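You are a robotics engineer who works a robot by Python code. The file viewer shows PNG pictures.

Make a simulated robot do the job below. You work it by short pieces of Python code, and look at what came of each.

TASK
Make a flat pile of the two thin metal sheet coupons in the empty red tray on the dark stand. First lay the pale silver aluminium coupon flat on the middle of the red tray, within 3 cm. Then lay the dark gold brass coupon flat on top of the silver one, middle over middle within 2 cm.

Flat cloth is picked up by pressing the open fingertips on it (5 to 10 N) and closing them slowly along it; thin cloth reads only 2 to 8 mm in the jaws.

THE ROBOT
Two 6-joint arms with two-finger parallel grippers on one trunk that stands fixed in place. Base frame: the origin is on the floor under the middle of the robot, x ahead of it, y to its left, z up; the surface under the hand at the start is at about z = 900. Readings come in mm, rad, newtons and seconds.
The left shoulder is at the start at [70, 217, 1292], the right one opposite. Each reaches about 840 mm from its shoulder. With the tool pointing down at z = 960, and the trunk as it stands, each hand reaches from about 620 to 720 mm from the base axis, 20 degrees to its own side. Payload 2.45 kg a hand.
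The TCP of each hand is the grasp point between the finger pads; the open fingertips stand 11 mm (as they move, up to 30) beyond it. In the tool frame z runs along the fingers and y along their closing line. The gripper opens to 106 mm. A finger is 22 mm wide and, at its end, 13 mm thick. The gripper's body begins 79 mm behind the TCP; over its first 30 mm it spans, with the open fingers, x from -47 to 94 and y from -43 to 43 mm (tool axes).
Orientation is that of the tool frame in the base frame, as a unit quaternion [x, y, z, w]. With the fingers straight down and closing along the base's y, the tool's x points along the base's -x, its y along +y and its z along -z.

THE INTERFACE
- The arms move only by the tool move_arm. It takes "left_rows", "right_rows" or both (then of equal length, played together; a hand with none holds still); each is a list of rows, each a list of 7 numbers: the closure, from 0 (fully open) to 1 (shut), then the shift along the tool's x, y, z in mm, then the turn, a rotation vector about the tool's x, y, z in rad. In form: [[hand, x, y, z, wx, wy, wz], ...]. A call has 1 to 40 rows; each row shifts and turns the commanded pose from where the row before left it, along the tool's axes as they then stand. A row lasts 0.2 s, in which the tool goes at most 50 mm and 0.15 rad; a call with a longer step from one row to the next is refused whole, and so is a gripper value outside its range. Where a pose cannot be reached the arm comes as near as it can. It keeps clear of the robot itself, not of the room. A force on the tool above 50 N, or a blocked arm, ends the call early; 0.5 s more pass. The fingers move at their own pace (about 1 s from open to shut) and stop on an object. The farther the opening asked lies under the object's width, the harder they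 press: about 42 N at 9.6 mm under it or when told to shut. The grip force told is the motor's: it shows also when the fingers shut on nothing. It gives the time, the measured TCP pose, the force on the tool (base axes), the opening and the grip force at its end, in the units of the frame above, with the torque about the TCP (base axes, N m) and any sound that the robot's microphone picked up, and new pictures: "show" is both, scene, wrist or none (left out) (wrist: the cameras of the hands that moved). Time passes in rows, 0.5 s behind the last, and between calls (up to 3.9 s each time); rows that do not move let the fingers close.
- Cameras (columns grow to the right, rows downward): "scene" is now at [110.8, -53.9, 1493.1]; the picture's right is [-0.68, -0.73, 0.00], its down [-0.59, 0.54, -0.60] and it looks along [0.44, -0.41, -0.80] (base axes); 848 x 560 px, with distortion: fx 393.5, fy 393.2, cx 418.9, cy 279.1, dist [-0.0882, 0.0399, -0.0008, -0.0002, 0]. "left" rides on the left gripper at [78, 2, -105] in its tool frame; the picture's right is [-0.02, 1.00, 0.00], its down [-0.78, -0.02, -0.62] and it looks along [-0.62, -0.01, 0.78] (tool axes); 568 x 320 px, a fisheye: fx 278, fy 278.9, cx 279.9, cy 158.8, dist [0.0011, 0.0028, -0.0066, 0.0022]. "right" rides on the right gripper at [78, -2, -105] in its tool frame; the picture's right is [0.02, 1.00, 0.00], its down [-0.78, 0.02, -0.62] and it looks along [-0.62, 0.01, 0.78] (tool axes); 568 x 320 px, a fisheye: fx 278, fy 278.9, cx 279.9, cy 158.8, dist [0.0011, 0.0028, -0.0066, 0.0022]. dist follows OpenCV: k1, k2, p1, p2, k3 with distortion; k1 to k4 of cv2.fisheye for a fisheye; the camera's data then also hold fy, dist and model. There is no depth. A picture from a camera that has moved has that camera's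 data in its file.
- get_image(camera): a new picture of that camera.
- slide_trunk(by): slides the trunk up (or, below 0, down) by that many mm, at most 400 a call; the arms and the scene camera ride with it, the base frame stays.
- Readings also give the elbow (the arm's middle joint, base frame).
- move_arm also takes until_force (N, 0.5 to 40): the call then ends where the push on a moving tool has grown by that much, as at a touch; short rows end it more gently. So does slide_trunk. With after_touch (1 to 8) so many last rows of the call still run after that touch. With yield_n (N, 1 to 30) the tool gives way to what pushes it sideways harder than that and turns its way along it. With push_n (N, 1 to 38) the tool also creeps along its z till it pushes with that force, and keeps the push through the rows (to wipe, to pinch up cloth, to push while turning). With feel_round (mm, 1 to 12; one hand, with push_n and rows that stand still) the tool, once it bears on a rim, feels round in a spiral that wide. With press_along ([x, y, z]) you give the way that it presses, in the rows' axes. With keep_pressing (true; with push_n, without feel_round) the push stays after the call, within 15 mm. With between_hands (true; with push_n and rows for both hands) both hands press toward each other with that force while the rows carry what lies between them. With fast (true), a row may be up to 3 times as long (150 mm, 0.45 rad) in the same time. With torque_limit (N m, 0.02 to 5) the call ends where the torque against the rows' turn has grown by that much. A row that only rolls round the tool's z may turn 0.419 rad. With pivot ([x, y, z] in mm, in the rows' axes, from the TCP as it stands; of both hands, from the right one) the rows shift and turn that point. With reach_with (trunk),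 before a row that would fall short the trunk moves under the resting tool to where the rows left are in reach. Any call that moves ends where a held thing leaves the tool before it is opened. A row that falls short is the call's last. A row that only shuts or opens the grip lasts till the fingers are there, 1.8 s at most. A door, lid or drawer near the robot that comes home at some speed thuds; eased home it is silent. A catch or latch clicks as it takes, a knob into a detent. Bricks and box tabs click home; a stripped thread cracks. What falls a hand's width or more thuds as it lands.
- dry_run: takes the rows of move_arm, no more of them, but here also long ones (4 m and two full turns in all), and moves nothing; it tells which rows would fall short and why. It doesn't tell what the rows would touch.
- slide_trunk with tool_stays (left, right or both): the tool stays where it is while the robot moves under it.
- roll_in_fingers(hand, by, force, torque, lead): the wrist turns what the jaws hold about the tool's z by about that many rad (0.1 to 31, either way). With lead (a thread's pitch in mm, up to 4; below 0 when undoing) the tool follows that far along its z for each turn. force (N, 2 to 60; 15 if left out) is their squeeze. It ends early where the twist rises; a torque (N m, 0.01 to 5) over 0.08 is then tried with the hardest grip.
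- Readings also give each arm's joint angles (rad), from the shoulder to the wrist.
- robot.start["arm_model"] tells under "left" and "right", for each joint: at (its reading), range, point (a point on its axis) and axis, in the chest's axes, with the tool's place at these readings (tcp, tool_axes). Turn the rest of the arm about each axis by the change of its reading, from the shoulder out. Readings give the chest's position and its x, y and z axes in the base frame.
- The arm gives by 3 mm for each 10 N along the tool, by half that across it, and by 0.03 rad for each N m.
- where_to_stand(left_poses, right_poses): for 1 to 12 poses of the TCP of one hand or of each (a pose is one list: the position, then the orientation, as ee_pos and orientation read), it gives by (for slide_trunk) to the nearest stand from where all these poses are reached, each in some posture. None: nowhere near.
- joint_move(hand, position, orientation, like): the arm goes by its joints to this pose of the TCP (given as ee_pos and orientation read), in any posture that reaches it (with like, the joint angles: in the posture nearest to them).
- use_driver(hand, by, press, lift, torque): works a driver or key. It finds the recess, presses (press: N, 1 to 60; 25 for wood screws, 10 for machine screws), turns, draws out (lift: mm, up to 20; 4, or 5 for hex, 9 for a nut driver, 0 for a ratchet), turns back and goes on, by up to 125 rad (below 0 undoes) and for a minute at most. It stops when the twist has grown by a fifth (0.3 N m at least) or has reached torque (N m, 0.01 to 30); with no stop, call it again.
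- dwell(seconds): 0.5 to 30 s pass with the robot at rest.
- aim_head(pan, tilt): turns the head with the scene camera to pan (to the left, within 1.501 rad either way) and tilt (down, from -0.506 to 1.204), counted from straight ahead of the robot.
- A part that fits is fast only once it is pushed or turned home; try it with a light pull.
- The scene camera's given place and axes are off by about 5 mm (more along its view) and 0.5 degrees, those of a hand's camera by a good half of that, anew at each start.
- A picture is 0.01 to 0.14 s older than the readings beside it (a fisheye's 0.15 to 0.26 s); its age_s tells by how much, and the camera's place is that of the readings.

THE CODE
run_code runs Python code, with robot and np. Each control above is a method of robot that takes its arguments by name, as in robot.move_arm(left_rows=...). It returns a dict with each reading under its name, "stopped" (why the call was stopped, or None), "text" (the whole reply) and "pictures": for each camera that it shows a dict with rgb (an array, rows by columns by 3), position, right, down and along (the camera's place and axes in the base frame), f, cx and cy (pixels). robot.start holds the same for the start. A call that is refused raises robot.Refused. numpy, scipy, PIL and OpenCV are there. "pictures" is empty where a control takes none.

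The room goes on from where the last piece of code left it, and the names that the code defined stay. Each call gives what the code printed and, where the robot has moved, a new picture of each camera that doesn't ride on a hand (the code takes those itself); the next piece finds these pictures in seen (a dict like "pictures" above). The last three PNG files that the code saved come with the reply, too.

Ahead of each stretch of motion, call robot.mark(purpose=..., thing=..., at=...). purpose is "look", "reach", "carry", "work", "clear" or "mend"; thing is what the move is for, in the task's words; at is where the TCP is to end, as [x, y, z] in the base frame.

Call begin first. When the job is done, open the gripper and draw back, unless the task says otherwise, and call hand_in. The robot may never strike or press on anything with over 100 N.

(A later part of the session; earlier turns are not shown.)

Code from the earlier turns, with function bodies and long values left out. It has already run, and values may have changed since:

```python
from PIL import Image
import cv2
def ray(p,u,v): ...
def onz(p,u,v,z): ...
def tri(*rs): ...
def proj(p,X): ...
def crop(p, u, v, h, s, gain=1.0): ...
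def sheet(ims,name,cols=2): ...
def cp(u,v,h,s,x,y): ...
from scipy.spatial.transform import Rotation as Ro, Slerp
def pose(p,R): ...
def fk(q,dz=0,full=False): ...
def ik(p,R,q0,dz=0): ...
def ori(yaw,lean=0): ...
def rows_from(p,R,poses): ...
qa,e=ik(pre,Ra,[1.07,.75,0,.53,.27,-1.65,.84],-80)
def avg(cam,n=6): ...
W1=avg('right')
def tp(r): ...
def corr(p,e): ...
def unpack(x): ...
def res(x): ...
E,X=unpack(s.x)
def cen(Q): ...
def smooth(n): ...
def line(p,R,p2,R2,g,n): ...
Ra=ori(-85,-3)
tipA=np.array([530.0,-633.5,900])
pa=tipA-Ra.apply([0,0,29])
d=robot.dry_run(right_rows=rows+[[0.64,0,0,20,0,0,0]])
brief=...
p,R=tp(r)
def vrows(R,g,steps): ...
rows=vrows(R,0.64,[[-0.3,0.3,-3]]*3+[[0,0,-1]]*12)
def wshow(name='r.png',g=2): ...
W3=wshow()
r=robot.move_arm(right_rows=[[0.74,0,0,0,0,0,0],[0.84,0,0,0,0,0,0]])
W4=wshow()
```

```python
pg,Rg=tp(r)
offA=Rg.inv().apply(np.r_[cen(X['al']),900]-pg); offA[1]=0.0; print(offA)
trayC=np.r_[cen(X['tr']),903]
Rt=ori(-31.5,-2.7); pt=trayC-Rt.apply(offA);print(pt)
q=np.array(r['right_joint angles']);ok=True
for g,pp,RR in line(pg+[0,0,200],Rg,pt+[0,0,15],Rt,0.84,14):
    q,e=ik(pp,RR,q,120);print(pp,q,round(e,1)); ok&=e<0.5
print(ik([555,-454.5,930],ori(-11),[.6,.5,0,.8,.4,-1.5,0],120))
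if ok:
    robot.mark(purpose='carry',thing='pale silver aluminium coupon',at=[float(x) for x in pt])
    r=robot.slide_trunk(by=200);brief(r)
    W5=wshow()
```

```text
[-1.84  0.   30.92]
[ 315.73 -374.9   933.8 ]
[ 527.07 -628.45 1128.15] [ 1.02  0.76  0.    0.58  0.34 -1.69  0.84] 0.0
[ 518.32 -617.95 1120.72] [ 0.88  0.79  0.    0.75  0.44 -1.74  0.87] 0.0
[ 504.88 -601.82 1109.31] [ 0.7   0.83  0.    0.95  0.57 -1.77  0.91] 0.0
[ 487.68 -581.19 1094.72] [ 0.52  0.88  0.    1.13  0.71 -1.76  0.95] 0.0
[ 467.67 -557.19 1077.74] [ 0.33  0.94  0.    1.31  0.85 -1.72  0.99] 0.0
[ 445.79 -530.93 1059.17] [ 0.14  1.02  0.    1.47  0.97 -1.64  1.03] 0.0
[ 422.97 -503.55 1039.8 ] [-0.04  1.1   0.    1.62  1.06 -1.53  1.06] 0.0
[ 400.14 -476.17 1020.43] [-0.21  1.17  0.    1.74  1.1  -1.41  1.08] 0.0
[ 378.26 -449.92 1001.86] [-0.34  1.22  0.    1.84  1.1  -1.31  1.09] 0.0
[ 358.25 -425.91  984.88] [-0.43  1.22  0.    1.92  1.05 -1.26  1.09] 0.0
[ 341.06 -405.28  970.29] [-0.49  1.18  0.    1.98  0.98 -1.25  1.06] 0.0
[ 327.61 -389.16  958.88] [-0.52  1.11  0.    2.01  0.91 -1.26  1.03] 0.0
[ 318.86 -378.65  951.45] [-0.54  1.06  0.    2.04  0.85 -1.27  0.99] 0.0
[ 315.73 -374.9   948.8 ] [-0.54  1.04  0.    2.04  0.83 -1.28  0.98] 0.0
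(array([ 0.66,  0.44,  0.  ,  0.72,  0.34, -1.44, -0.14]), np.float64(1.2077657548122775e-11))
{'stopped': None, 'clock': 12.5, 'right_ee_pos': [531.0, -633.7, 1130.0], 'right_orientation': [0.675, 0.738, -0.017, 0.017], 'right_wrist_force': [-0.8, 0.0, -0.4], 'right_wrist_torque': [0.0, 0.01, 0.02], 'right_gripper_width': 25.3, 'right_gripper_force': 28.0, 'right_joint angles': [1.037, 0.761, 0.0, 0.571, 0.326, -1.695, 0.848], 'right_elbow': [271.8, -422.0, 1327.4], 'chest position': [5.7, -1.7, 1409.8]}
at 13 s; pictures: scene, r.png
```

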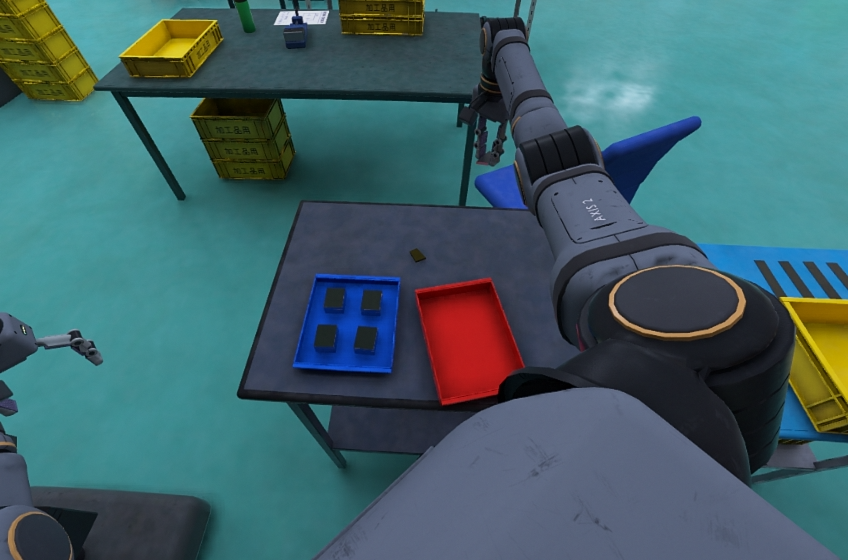

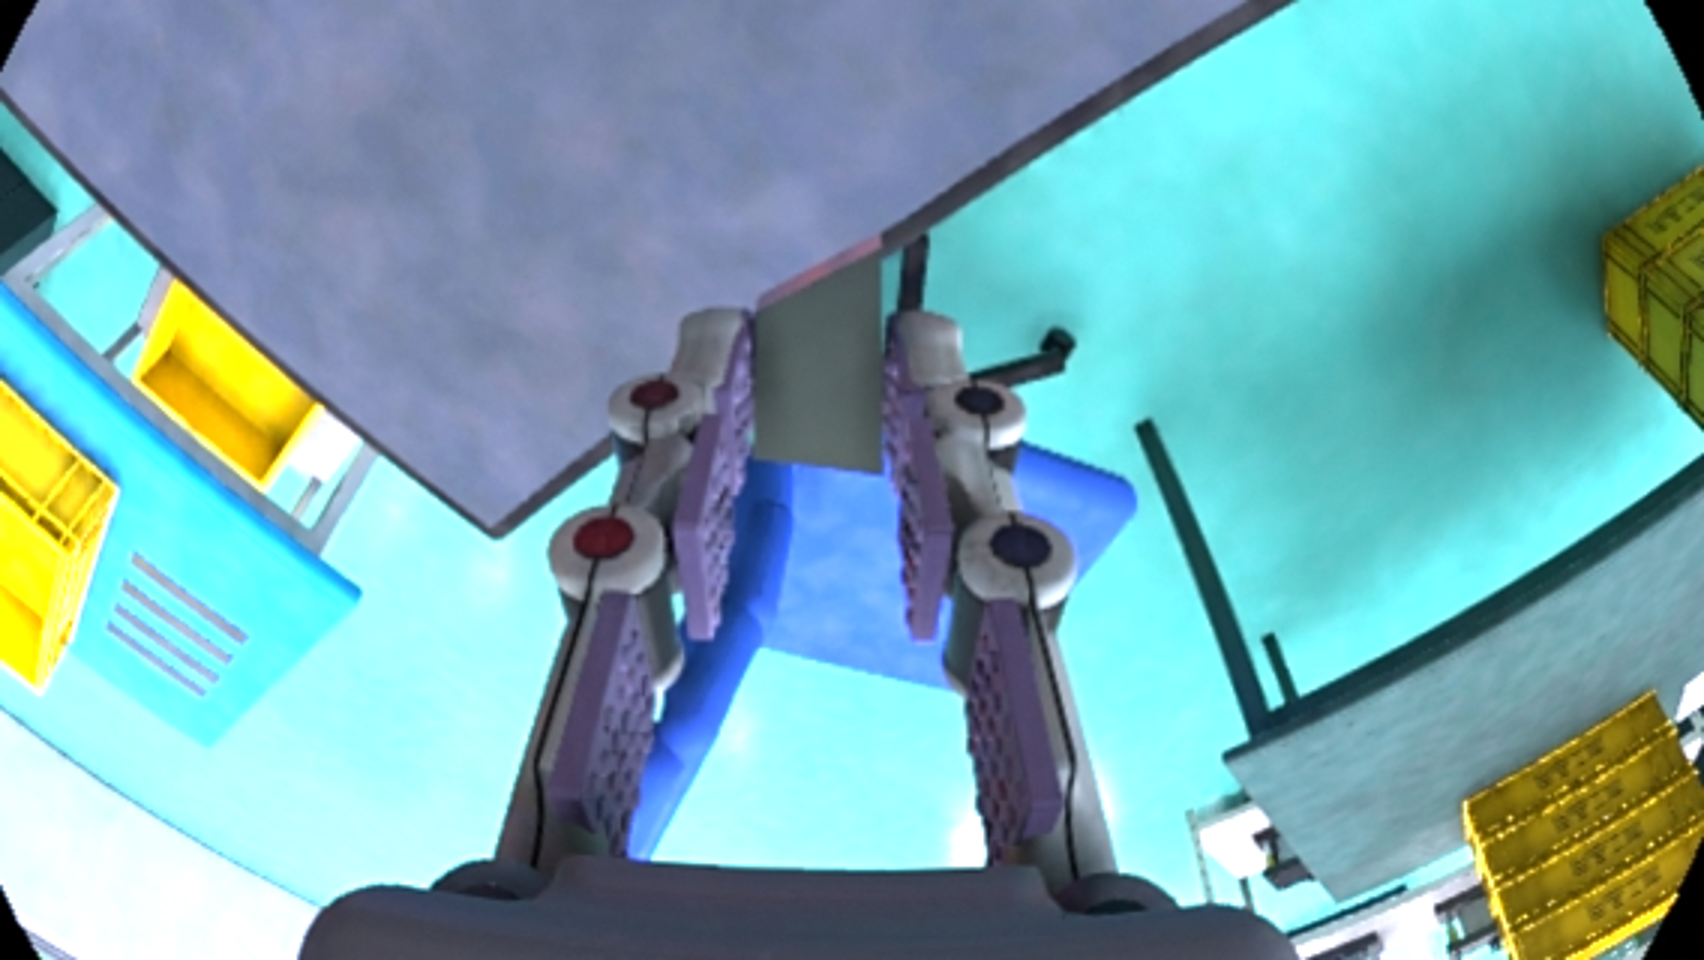

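```python
p,R=tp(r)
rows=rows_from(p,R,line(p,R,pt+[0,0,14],Rt,0.84,15))
d=robot.dry_run(right_rows=rows+[[0.84,0,0,20,0,0,0]]);print(d['text'])
if d['text'].startswith('every row'):
    r=robot.move_arm(right_rows=rows);brief(r)
    W6=wshow(g=1.3)
    print(proj(corr(W6,E['w']),X['tr'][:2])*3+1.5)
```

```text
every row is in reach
{'stopped': 'stopped in row 14 (right hand): the held thing left the tool; the commanded pose is now the measured one', 'clock': 15.7, 'right_ee_pos': [324.5, -381.0, 954.7], 'right_orientation': [0.29, 0.957, -0.009, 0.023], 'right_wrist_force': [0.1, 0.7, 0.1], 'right_wrist_torque': [0.02, -0.03, -0.01], 'right_gripper_width': 17.2, 'right_gripper_force': 0.1, 'right_joint angles': [-0.532, 1.087, 0.0, 2.044, 0.864, -1.272, 1.033], 'right_elbow': [23.9, -481.1, 1276.8], "right joints allow a turn about the tool's z of": [1.92, -4.014], 'chest position': [4.5, -1.4, 1410.6]}
[[1128.21  713.92]
 [ 553.03  718.65]]
at 16 s; pictures: scene, r.png
```

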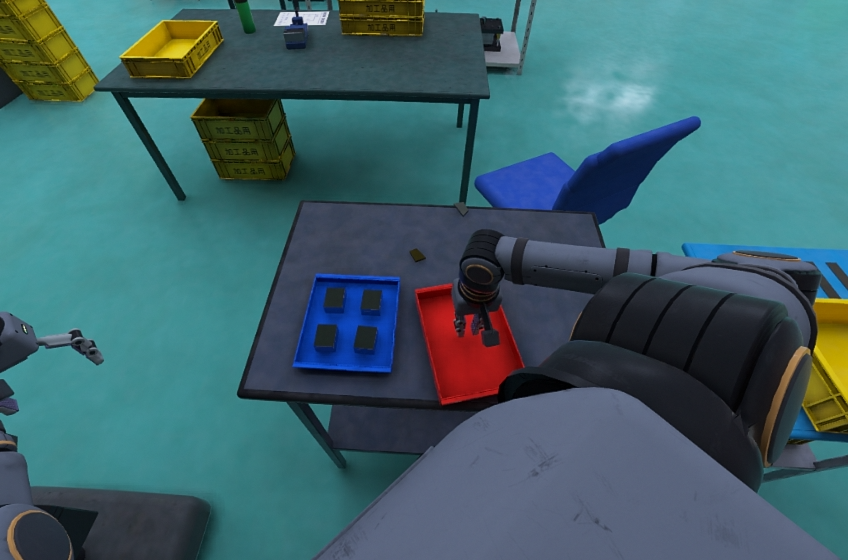

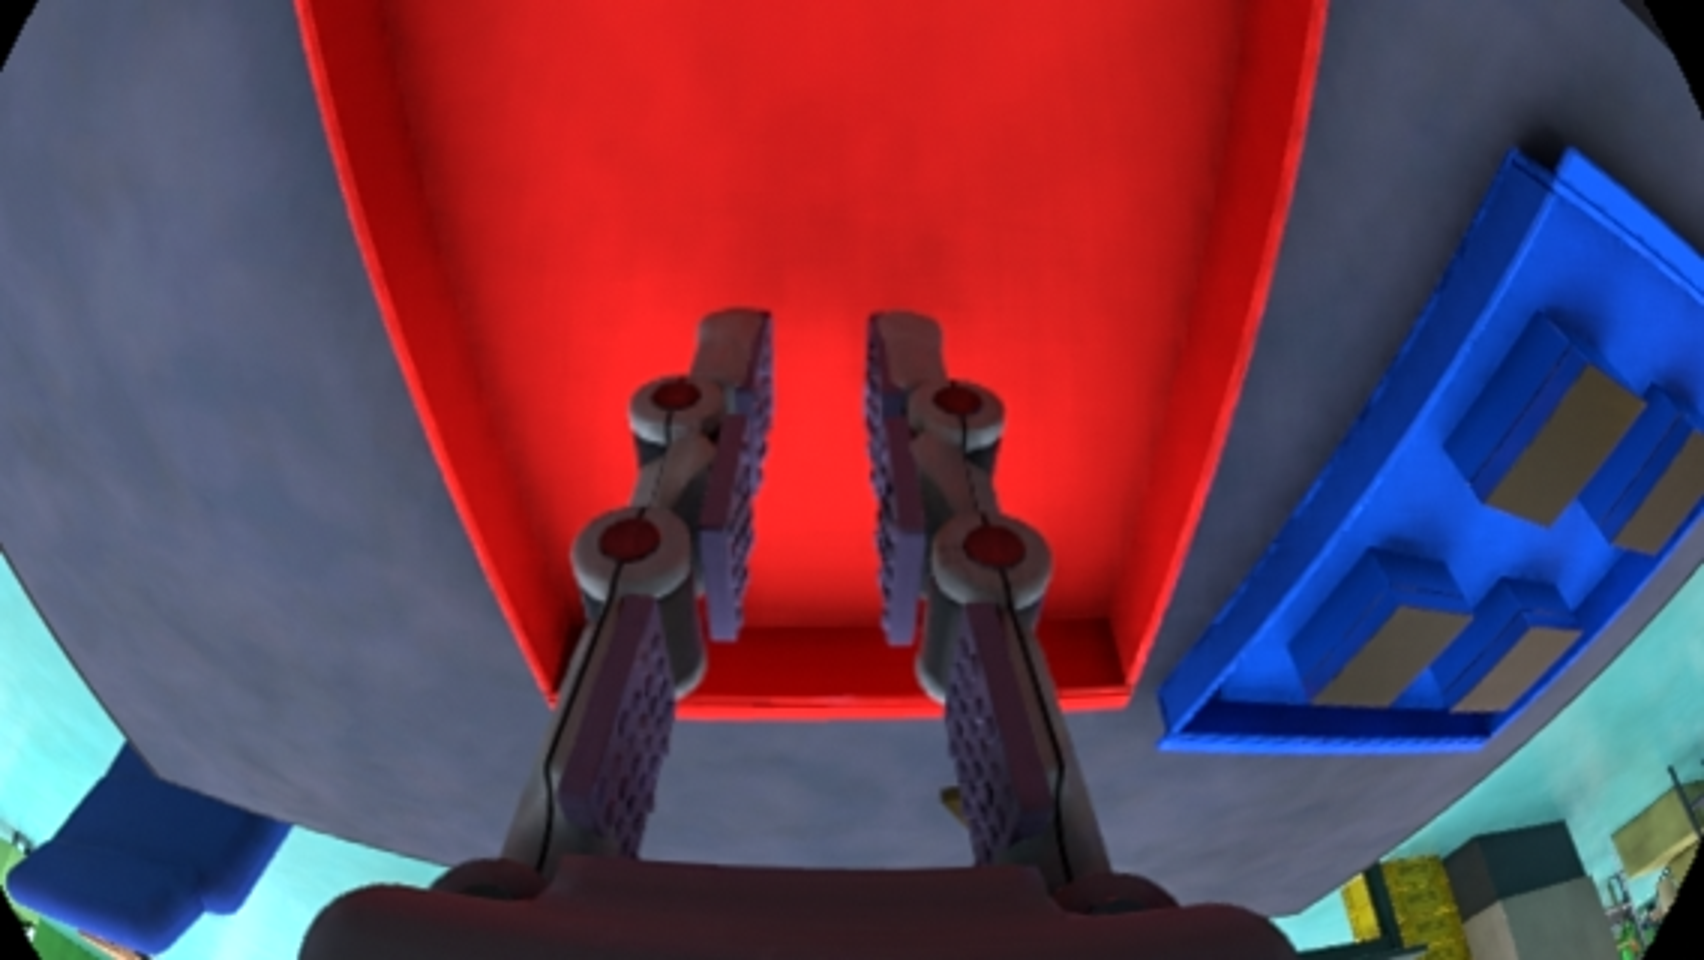

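```python
print(r['text'])
S2=avg('scene',12);S2c=corr(S2,E['s'])
crop(S2,461,209,20,24,2.0).save('c.png')
crop(S2,450,235,70,7,1.6).save('d.png')
print(onz(S2c,461,208.5,904),onz(S2c,417,254.5,904))
print([onz(S2c,u,v,900) for u,v in [(302,200.5),(595,212)]])
```

```text
clock: 15.7
left_ee_pos: [641.2, 215.9, 1062.1]
left_orientation: [0.0, 1.0, 0.001, -0.001]
left_wrist_force: [-0.6, 0.3, -0.2]
left_wrist_torque: [0.04, -0.01, 0.02]
left_gripper_width: 106.0
left_gripper_force: 0.1
left_joint angles: [0.871, 0.0, 0.0, 0.915, 0.0, -1.785, 0.0]
left_elbow: [317.9, 217.0, 1242.8]
right_ee_pos: [324.5, -381.0, 954.7]
right_orientation: [0.29, 0.957, -0.009, 0.023]
right_wrist_force: [0.1, 0.7, 0.1]
right_wrist_torque: [0.02, -0.03, -0.01]
right_gripper_width: 17.2
right_gripper_force: 0.1
right_joint angles: [-0.532, 1.087, 0.0, 2.044, 0.864, -1.272, 1.033]
right_elbow: [23.9, -481.1, 1276.8]
right joints allow a turn about the tool's z of: [1.92, -4.014]
trunk travel left (down, up): [-884.0, 56.0]
chest position: [4.5, -1.4, 1410.6]
chest axes: [[1.0, 0.0, -0.0027], [0.0, 1.0, 0.0009], [0.0027, -0.0009, 1.0]]
head pan, tilt: [-0.747, 0.918]
stopped in row 14 (right hand): the held thing left the tool; the commanded pose is now the measured one
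[ 592.93 -644.18  904.  ] [ 553.95 -453.52  904.  ]
[array([ 905.5 , -355.91,  900.  ]), array([ 348.59, -904.72,  900.  ])]
at 16 s; pictures: c.png, d.png
```

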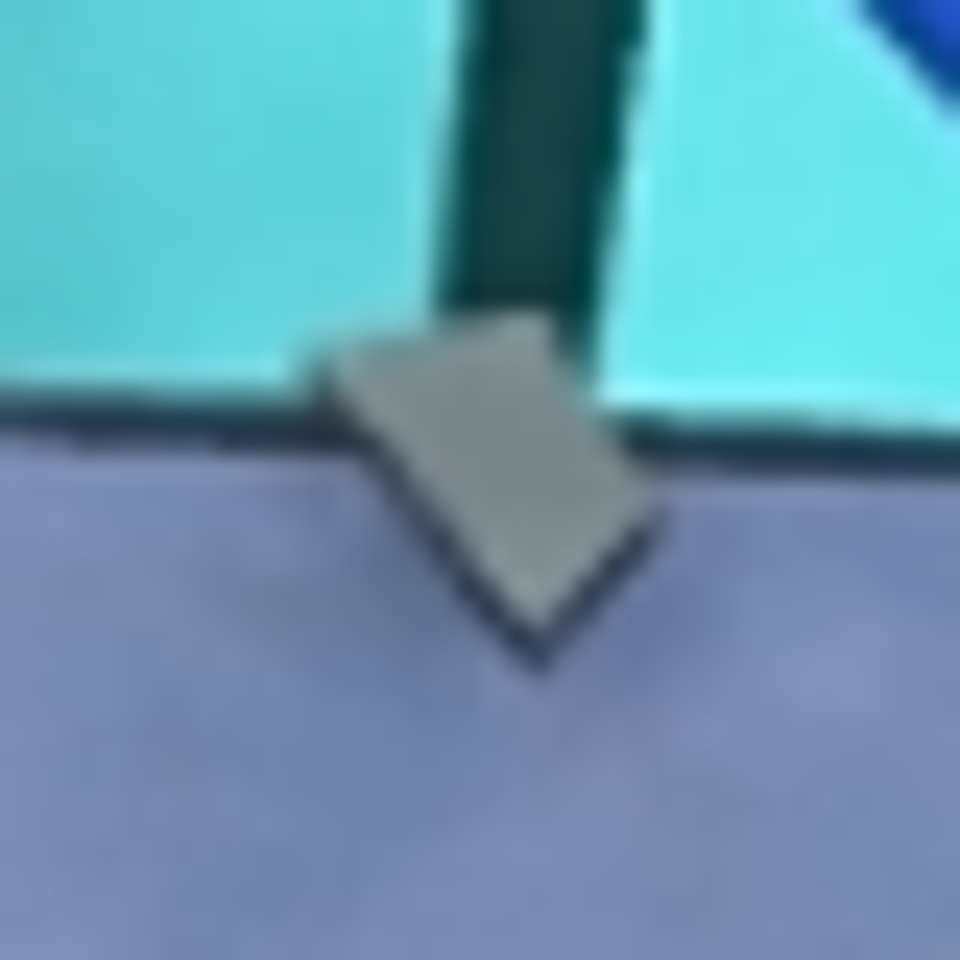

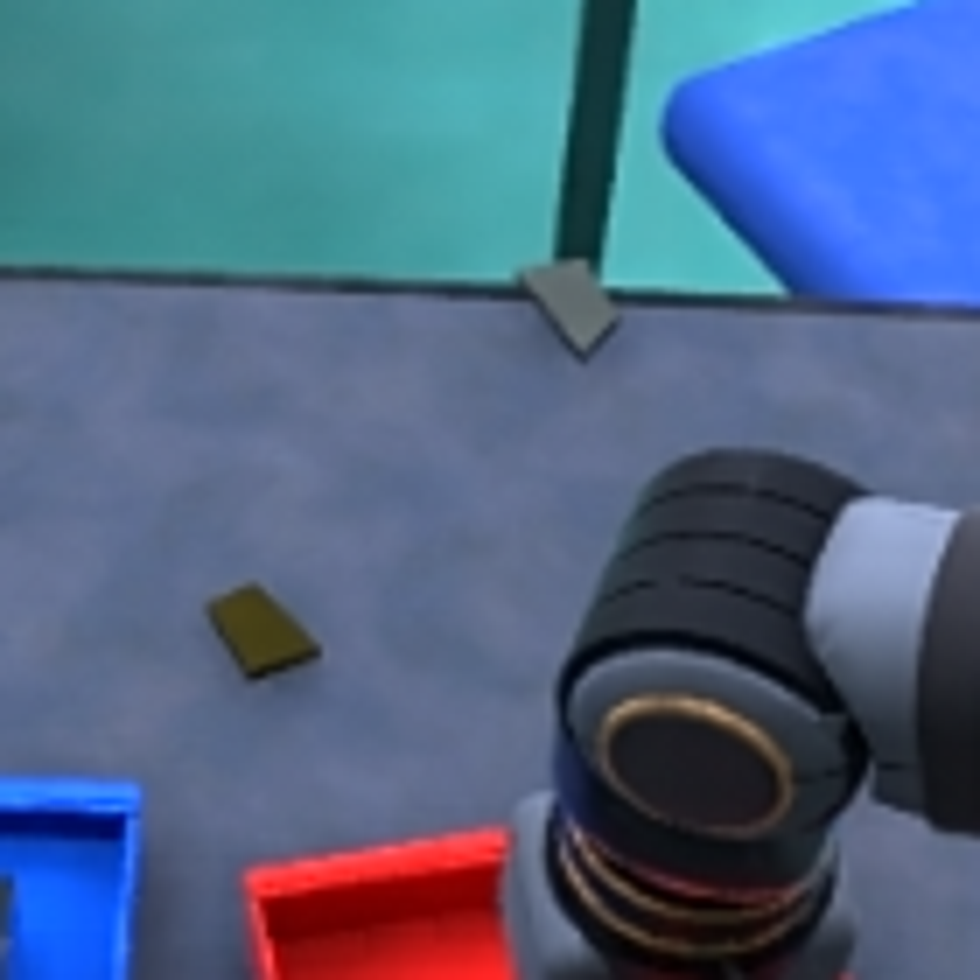

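```python
al2=np.array([onz(S2c,*cp(461,209,20,24,*q),904) for q in [(540,640),(668,497),(542,305),(308,358)]])
print(al2,cen(al2));D=np.roll(al2,-1,0)-al2
print(np.linalg.norm(D,axis=1),np.degrees(np.arctan2(D[:,1],D[:,0])))
print('edge S2',[onz(S2c,*cp(461,209,20,24,*q),900) for q in [(0,395),(960,432),(0,445),(960,485)]])
W3c=corr(W3,E['w']);W1c=corr(W1,E['w'])
print('edge W1 outer',[onz(W1c,x/3-.5,y/3-.5,900) for x,y in [(1655,22),(1300,222),(1090,350),(720,560)]])
print('edge W1 inner',[onz(W1c,x/3-.5,y/3-.5,900) for x,y in [(1635,0),(1300,190),(1080,322),(720,532)]])
sheet([crop(W3,273,120,50,8,2.2),crop(W4,273,120,50,8,2.2),crop(W5,273,120,50,8,1.8),crop(W6,273,120,50,8,1.8)],'c.png')
```

```text
[[ 572.3  -630.03  904.  ]
 [ 578.25 -656.47  904.  ]
 [ 608.63 -668.6   904.  ]
 [ 619.97 -643.21  904.  ]] [ 595.44 -648.83]
[27.1  32.71 27.81 49.46] [-77.3  -21.78  65.94 164.54]
edge S2 [array([ 641.43, -617.11,  900.  ]), array([ 566.42, -691.43,  900.  ]), array([ 635.72, -611.51,  900.  ]), array([ 560.75, -685.12,  900.  ])]
edge W1 outer [array([ 747.5 , -517.69,  900.  ]), array([ 649.07, -612.7 ,  900.  ]), array([ 604.13, -659.98,  900.  ]), array([ 510.48, -752.31,  900.  ])]
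edge W1 inner [array([ 735.28, -516.05,  900.  ]), array([ 645.42, -604.36,  900.  ]), array([ 598.91, -651.98,  900.  ]), array([ 510.36, -739.11,  900.  ])]
at 16 s; pictures: c.png
```

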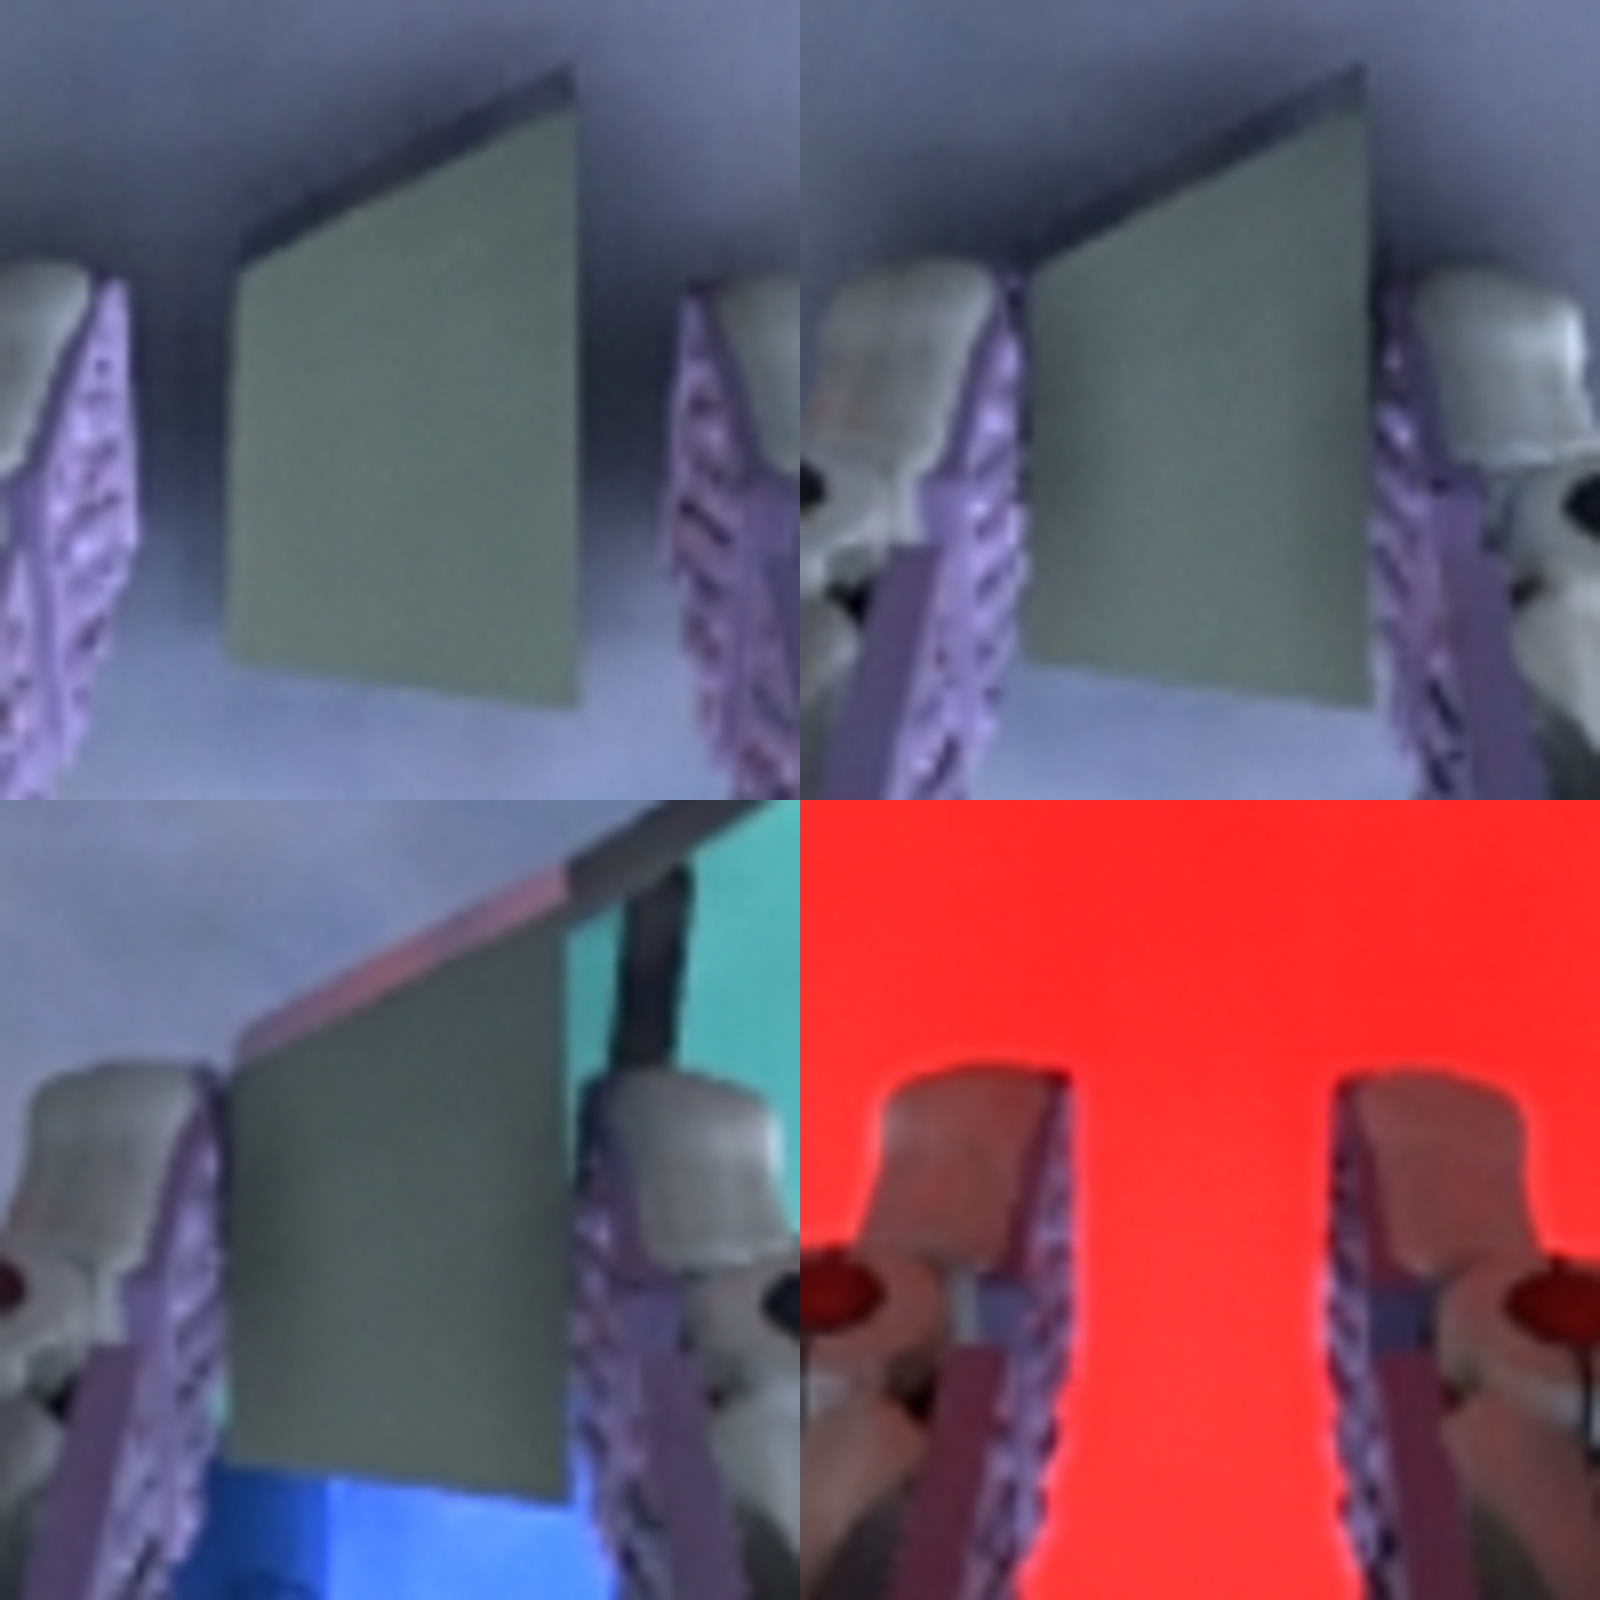

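```python
EDGE=np.array([11,0,30.])
Rd=ori(-38,-31); dd=np.array([-np.cos(np.radians(40)),np.sin(np.radians(40)),0])
cpt=np.r_[cen(al2),904]+7*dd
pd_=cpt-Rd.apply(EDGE);print(pd_)
for dz in [40,60]:
    print(dz,ik(pd_,Rd,qa,dz),ik(pd_-5*dd,Rd,qa,dz),ik(pd_+130*dd,Rd,qa,dz),ik(np.r_[cen(al2),931]+115*dd,ori(-20),qa,dz))
from scipy.interpolate import CubicSpline
def bez(pts,s):
    pts=[np.array(x,float) for x in pts]
    while len(pts)>1: pts=[a*(1-s)+b*s for a,b in zip(pts[:-1],pts[1:])]
    return pts[0]
def curve(pts,R,R2,g,n):
    sl=Slerp([0,1],Ro.concatenate([R,R2]))
    u=np.linspace(0,1,200);Q=np.array([bez(pts,x) for x in u]);L=np.r_[0,np.cumsum(np.linalg.norm(np.diff(Q,axis=0),axis=1))];L/=L[-1]
    return [(g,bez(pts,np.interp(s,L,u)),sl(min(s,1))) for s in smooth(n)]
p,R=tp(r)
end=pd_+[0,0,85]
path=curve([p,p+[25,-25,55],end+[-80,70,15],end],R,Rd,1.0,14)
q=np.array(r['right_joint angles'])
for g,pp,RR in path:
    q,e=ik(pp,RR,q,120);print(pp+RR.apply(EDGE),(pp+RR.apply([94,0,-79]))[2].round(),q,round(e,1))
rows=rows_from(p,R,path)
print(robot.dry_run(right_rows=rows)['text'],np.abs(rows).max(0))
```

```text
[ 585.33 -640.62  935.38]
40 (array([ 0.58,  0.71,  0.  ,  0.8 ,  0.46, -1.  ,  0.23]), np.float64(5.372846098763952e-13)) (array([ 0.62,  0.7 ,  0.  ,  0.75,  0.45, -0.98,  0.2 ]), np.float64(1.5628931729015145e-13)) (array([-0.14,  1.03,  0.  ,  1.6 ,  0.63, -1.05,  0.81]), np.float64(2.412790895155942e-13)) (array([ 0.64,  0.72,  0.  ,  0.8 ,  0.56, -1.58, -0.13]), np.float64(2.5347200265574223e-14))
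60 (array([ 0.61,  0.69,  0.  ,  0.72,  0.45, -0.93,  0.2 ]), np.float64(3.0713309161052107e-13)) (array([ 0.65,  0.68,  0.  ,  0.66,  0.44, -0.91,  0.17]), np.float64(7.054909392709356e-13)) (array([-0.11,  0.95,  0.  ,  1.55,  0.59, -1.03,  0.77]), np.float64(1.0229984668583095e-11)) (array([ 0.66,  0.7 ,  0.  ,  0.73,  0.53, -1.52, -0.15]), np.float64(2.756388481838282e-13))
[ 319.06 -378.31  928.59] 1033.0 [-0.52  1.08  0.    2.03  0.87 -1.28  1.02] 0.0
[ 327.7  -386.96  938.8 ] 1041.0 [-0.52  1.17  0.    2.04  0.91 -1.24  1.06] 0.0
[ 342.97 -402.43  950.44] 1050.0 [-0.52  1.26  0.    2.02  0.96 -1.18  1.09] 0.0
[ 363.85 -423.65  961.33] 1057.0 [-0.49  1.3   0.    1.97  0.99 -1.15  1.07] 0.0
[ 388.95 -449.13  970.79] 1062.0 [-0.41  1.27  0.    1.9   0.98 -1.18  1.  ] 0.0
[ 416.94 -477.41  978.6 ] 1064.0 [-0.29  1.18  0.    1.81  0.93 -1.22  0.9 ] 0.0
[ 446.52 -507.08  984.68] 1065.0 [-0.16  1.09  0.    1.7   0.86 -1.26  0.78] 0.0
[ 476.42 -536.78  989.04] 1063.0 [-0.03  1.    0.    1.57  0.78 -1.27  0.67] 0.0
[ 505.38 -565.18  991.71] 1060.0 [ 0.11  0.92  0.    1.42  0.7  -1.25  0.56] 0.0
[ 532.12 -590.97  992.77] 1056.0 [ 0.24  0.85  0.    1.27  0.62 -1.21  0.46] 0.0
[ 555.34 -612.89  992.45] 1050.0 [ 0.36  0.8   0.    1.12  0.56 -1.15  0.37] 0.0
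[ 573.69 -629.76  991.17] 1045.0 [ 0.47  0.75  0.    0.98  0.51 -1.09  0.3 ] 0.0
[ 585.75 -640.54  989.69] 1041.0 [ 0.55  0.73  0.    0.87  0.48 -1.03  0.25] 0.0
[ 590.08 -644.33  989.  ] 1040.0 [ 0.58  0.72  0.    0.82  0.47 -1.01  0.23] 0.0
every row is in reach [ 1.   39.96  7.2  13.52  0.    0.05  0.01]
at 16 s; pictures: scene
```

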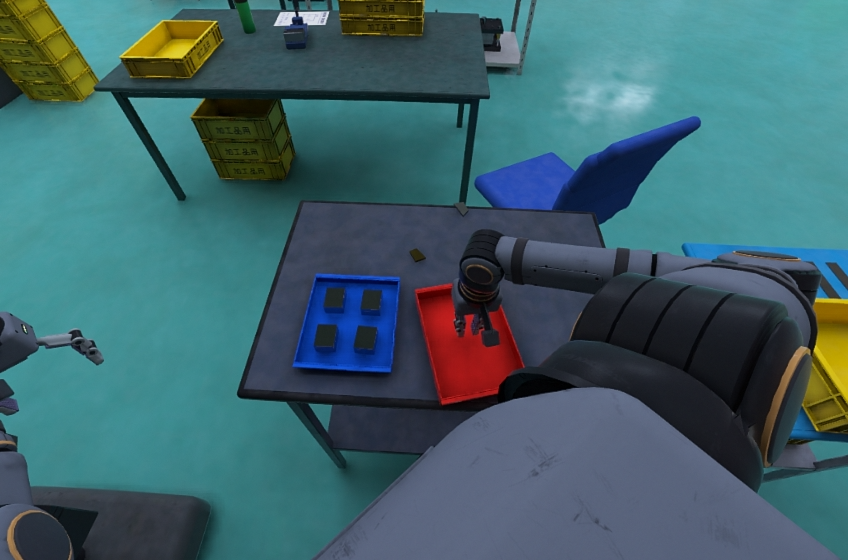

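```python
Rd=ori(-38,-29);pd_=cpt-Rd.apply(EDGE);end=pd_+[0,0,85]
rows=rows_from(p,R,curve([p,p+[25,-25,55],end+[-80,70,15],end],R,Rd,1.0,14))
assert robot.dry_run(right_rows=rows)['text'].startswith('every')
robot.mark(purpose='mend',thing='pale silver aluminium coupon',at=[float(x) for x in pd_])
r=robot.move_arm(right_rows=rows);brief(r)
assert r['stopped'] is None and r['right_ee_pos'][2]>end[2]-6
W7=avg('right')
r=robot.slide_trunk(by=-60);brief(r)
W8=wshow()
crop(W8,273,90,60,8,2).save('c.png')
print((proj(corr(W8,E['w']),al2)-[213,30]+.5)*8)
```

```text
{'stopped': None, 'clock': 19.8, 'right_ee_pos': [583.3, -641.3, 1021.0], 'right_orientation': [0.316, 0.916, -0.08, 0.236], 'right_wrist_force': [0.0, -0.6, -0.8], 'right_wrist_torque': [0.01, 0.01, 0.01], 'right_gripper_width': 0.1, 'right_gripper_force': 32.0, 'right_joint angles': [0.581, 0.733, 0.0, 0.834, 0.487, -1.061, 0.225], 'right_elbow': [216.2, -415.8, 1238.7], "right joints allow a turn about the tool's z of": [2.793, -3.142], 'chest position': [5.2, -1.7, 1411.9]}
{'stopped': None, 'clock': 21.2, 'right_ee_pos': [582.1, -641.9, 962.1], 'right_orientation': [0.316, 0.916, -0.08, 0.236], 'right_wrist_force': [0.2, 0.7, 0.2], 'right_wrist_torque': [-0.02, 0.0, -0.02], 'right_gripper_width': 0.1, 'right_gripper_force': 32.5, 'right_joint angles': [0.579, 0.735, 0.0, 0.84, 0.489, -1.065, 0.227], 'right_elbow': [218.0, -412.7, 1182.1], 'chest position': [4.4, -1.4, 1350.8]}
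[[528.04  82.62]
 [292.55 285.06]
 [423.08 528.  ]
 [743.23 488.1 ]]
at 21 s; pictures: scene, r.png, c.png
```

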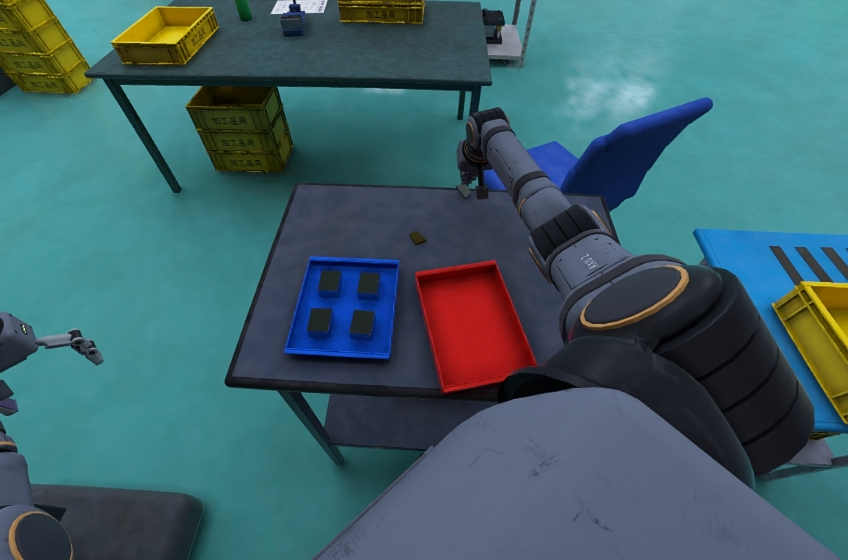

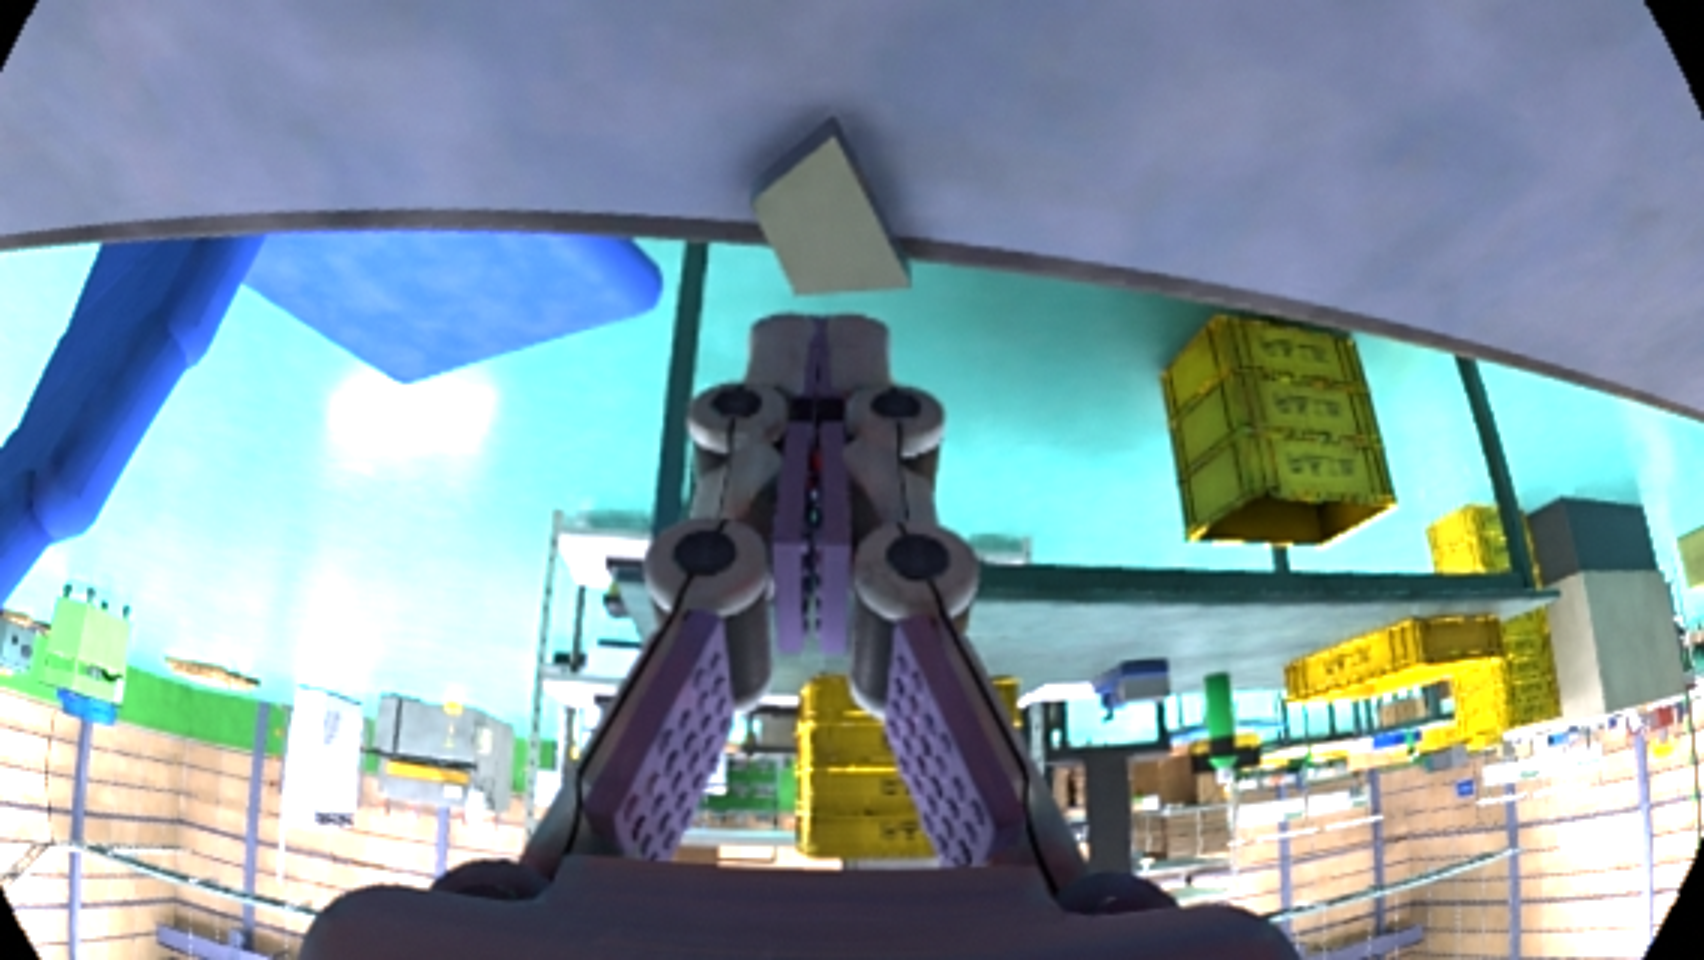

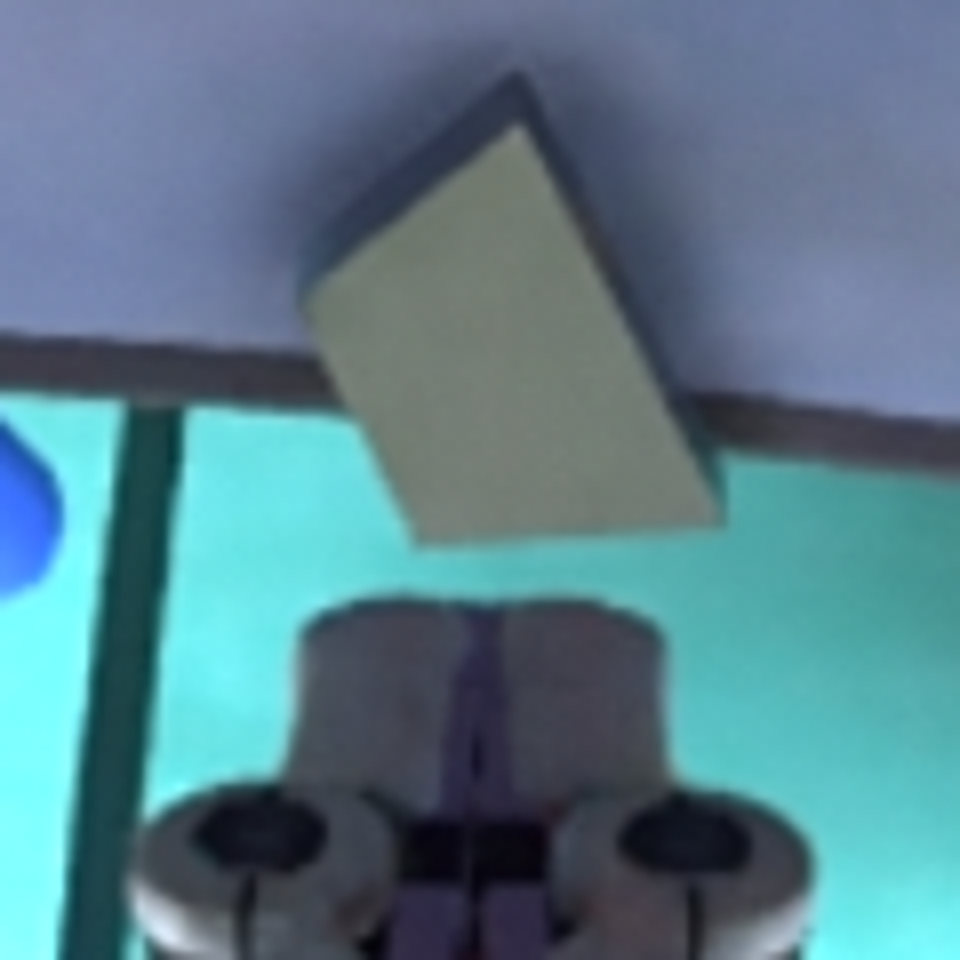

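```python
W8c=corr(W8,E['w']);p,R=tp(r)
uv8=[cp(273,90,60,8,*q) for q in [(517,122),(305,305),(418,548),(727,525)]]
nrm=np.array([.7071,-.7071,0])
for z in [903,904,905,906,907]:
    a=np.array([onz(W8c,*q,z) for q in uv8]);D=np.roll(a,-1,0)-a
    print(z,cen(a),np.r_[cen(a),0]@nrm,np.linalg.norm(D,axis=1),np.degrees(np.arctan2(D[:,1],D[:,0])))
for z in [899,900,901]: print('bottom A',onz(W8c,*cp(273,90,60,8,518,68),z),onz(W8c,*uv8[0],904.5))
print('edge',[onz(W8c,*cp(273,90,60,8,*q),900)@nrm for q in [(0,392),(960,475),(0,333),(960,418)]])
o,d=ray(W8c,*cp(273,90,60,8,482,605));o=R.inv().apply(o-p);d=R.inv().apply(d);print('tip',o+d*(30-o[2])/d[2])
print(p+R.apply(EDGE),(p+R.apply(EDGE))@nrm)
crop(W7,273,40,40,10,2).save('c.png')
```

```text
903 [ 599.32 -652.18] 884.9324110923654 [25.24 33.36 27.22 51.33] [-76.85 -24.29  61.23 163.66]
904 [ 598.35 -651.42] 883.7158287443721 [25.02 33.07 26.98 50.88] [-76.85 -24.29  61.23 163.66]
905 [ 597.38 -650.67] 882.4992463964069 [24.8  32.78 26.74 50.42] [-76.85 -24.29  61.23 163.66]
906 [ 596.41 -649.92] 881.282664048423 [24.57 32.48 26.5  49.97] [-76.85 -24.29  61.23 163.66]
907 [ 595.45 -649.17] 880.0660817004293 [24.35 32.19 26.27 49.52] [-76.85 -24.29  61.23 163.66]
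bottom A [ 574.43 -632.55  899.  ] [ 574.48 -632.6   904.5 ]
bottom A [ 573.71 -631.99  900.  ] [ 574.48 -632.6   904.5 ]
bottom A [ 572.99 -631.43  901.  ] [ 574.48 -632.6   904.5 ]
edge [np.float64(893.2399994442748), np.float64(892.9794727843549), np.float64(885.5668615604686), np.float64(885.3052332846255)]
tip [ 8.06  0.73 30.  ]
[ 585.96 -644.82  930.52] 870.282185558557
at 21 s; pictures: c.png
```

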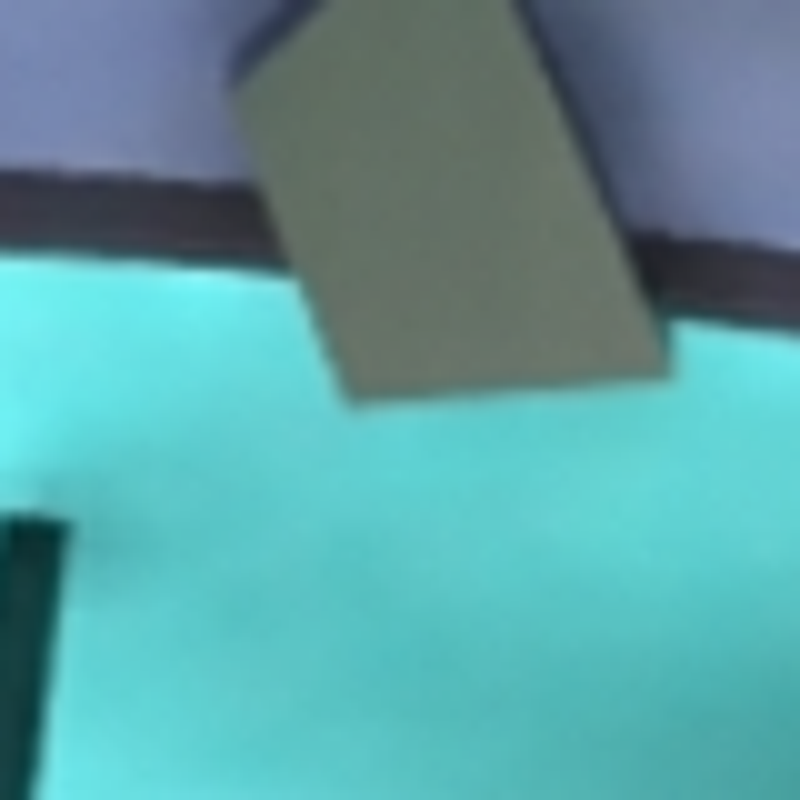

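```python
rows=vrows(R,1.0,[[0.4,0.5,-5]]*4+[[0,0,-1.2]]*12)
r=robot.move_arm(right_rows=rows,until_force=2.5);brief(r)
p,R=tp(r);print(p+R.apply(EDGE))
W9=wshow()
```

```text
{'stopped': "stopped in row 13 (right hand): the force on the tool changed by as much as was asked; the commanded pose now lies on the row's line, as far along as the tool got", 'clock': 24.2, 'right_ee_pos': [585.4, -639.6, 935.2], 'right_orientation': [0.316, 0.916, -0.081, 0.236], 'right_wrist_force': [0.3, 1.1, 2.3], 'right_wrist_torque': [-0.03, 0.01, -0.01], 'right_gripper_width': 0.1, 'right_gripper_force': 32.3, 'right_joint angles': [0.625, 0.691, 0.0, 0.714, 0.456, -0.979, 0.19], 'right_elbow': [228.5, -406.5, 1179.9], "right joints allow a turn about the tool's z of": [2.793, -3.142], 'chest position': [4.3, -1.1, 1350.7]}
[ 589.24 -642.58  903.62]
at 24 s; pictures: scene, r.png
```

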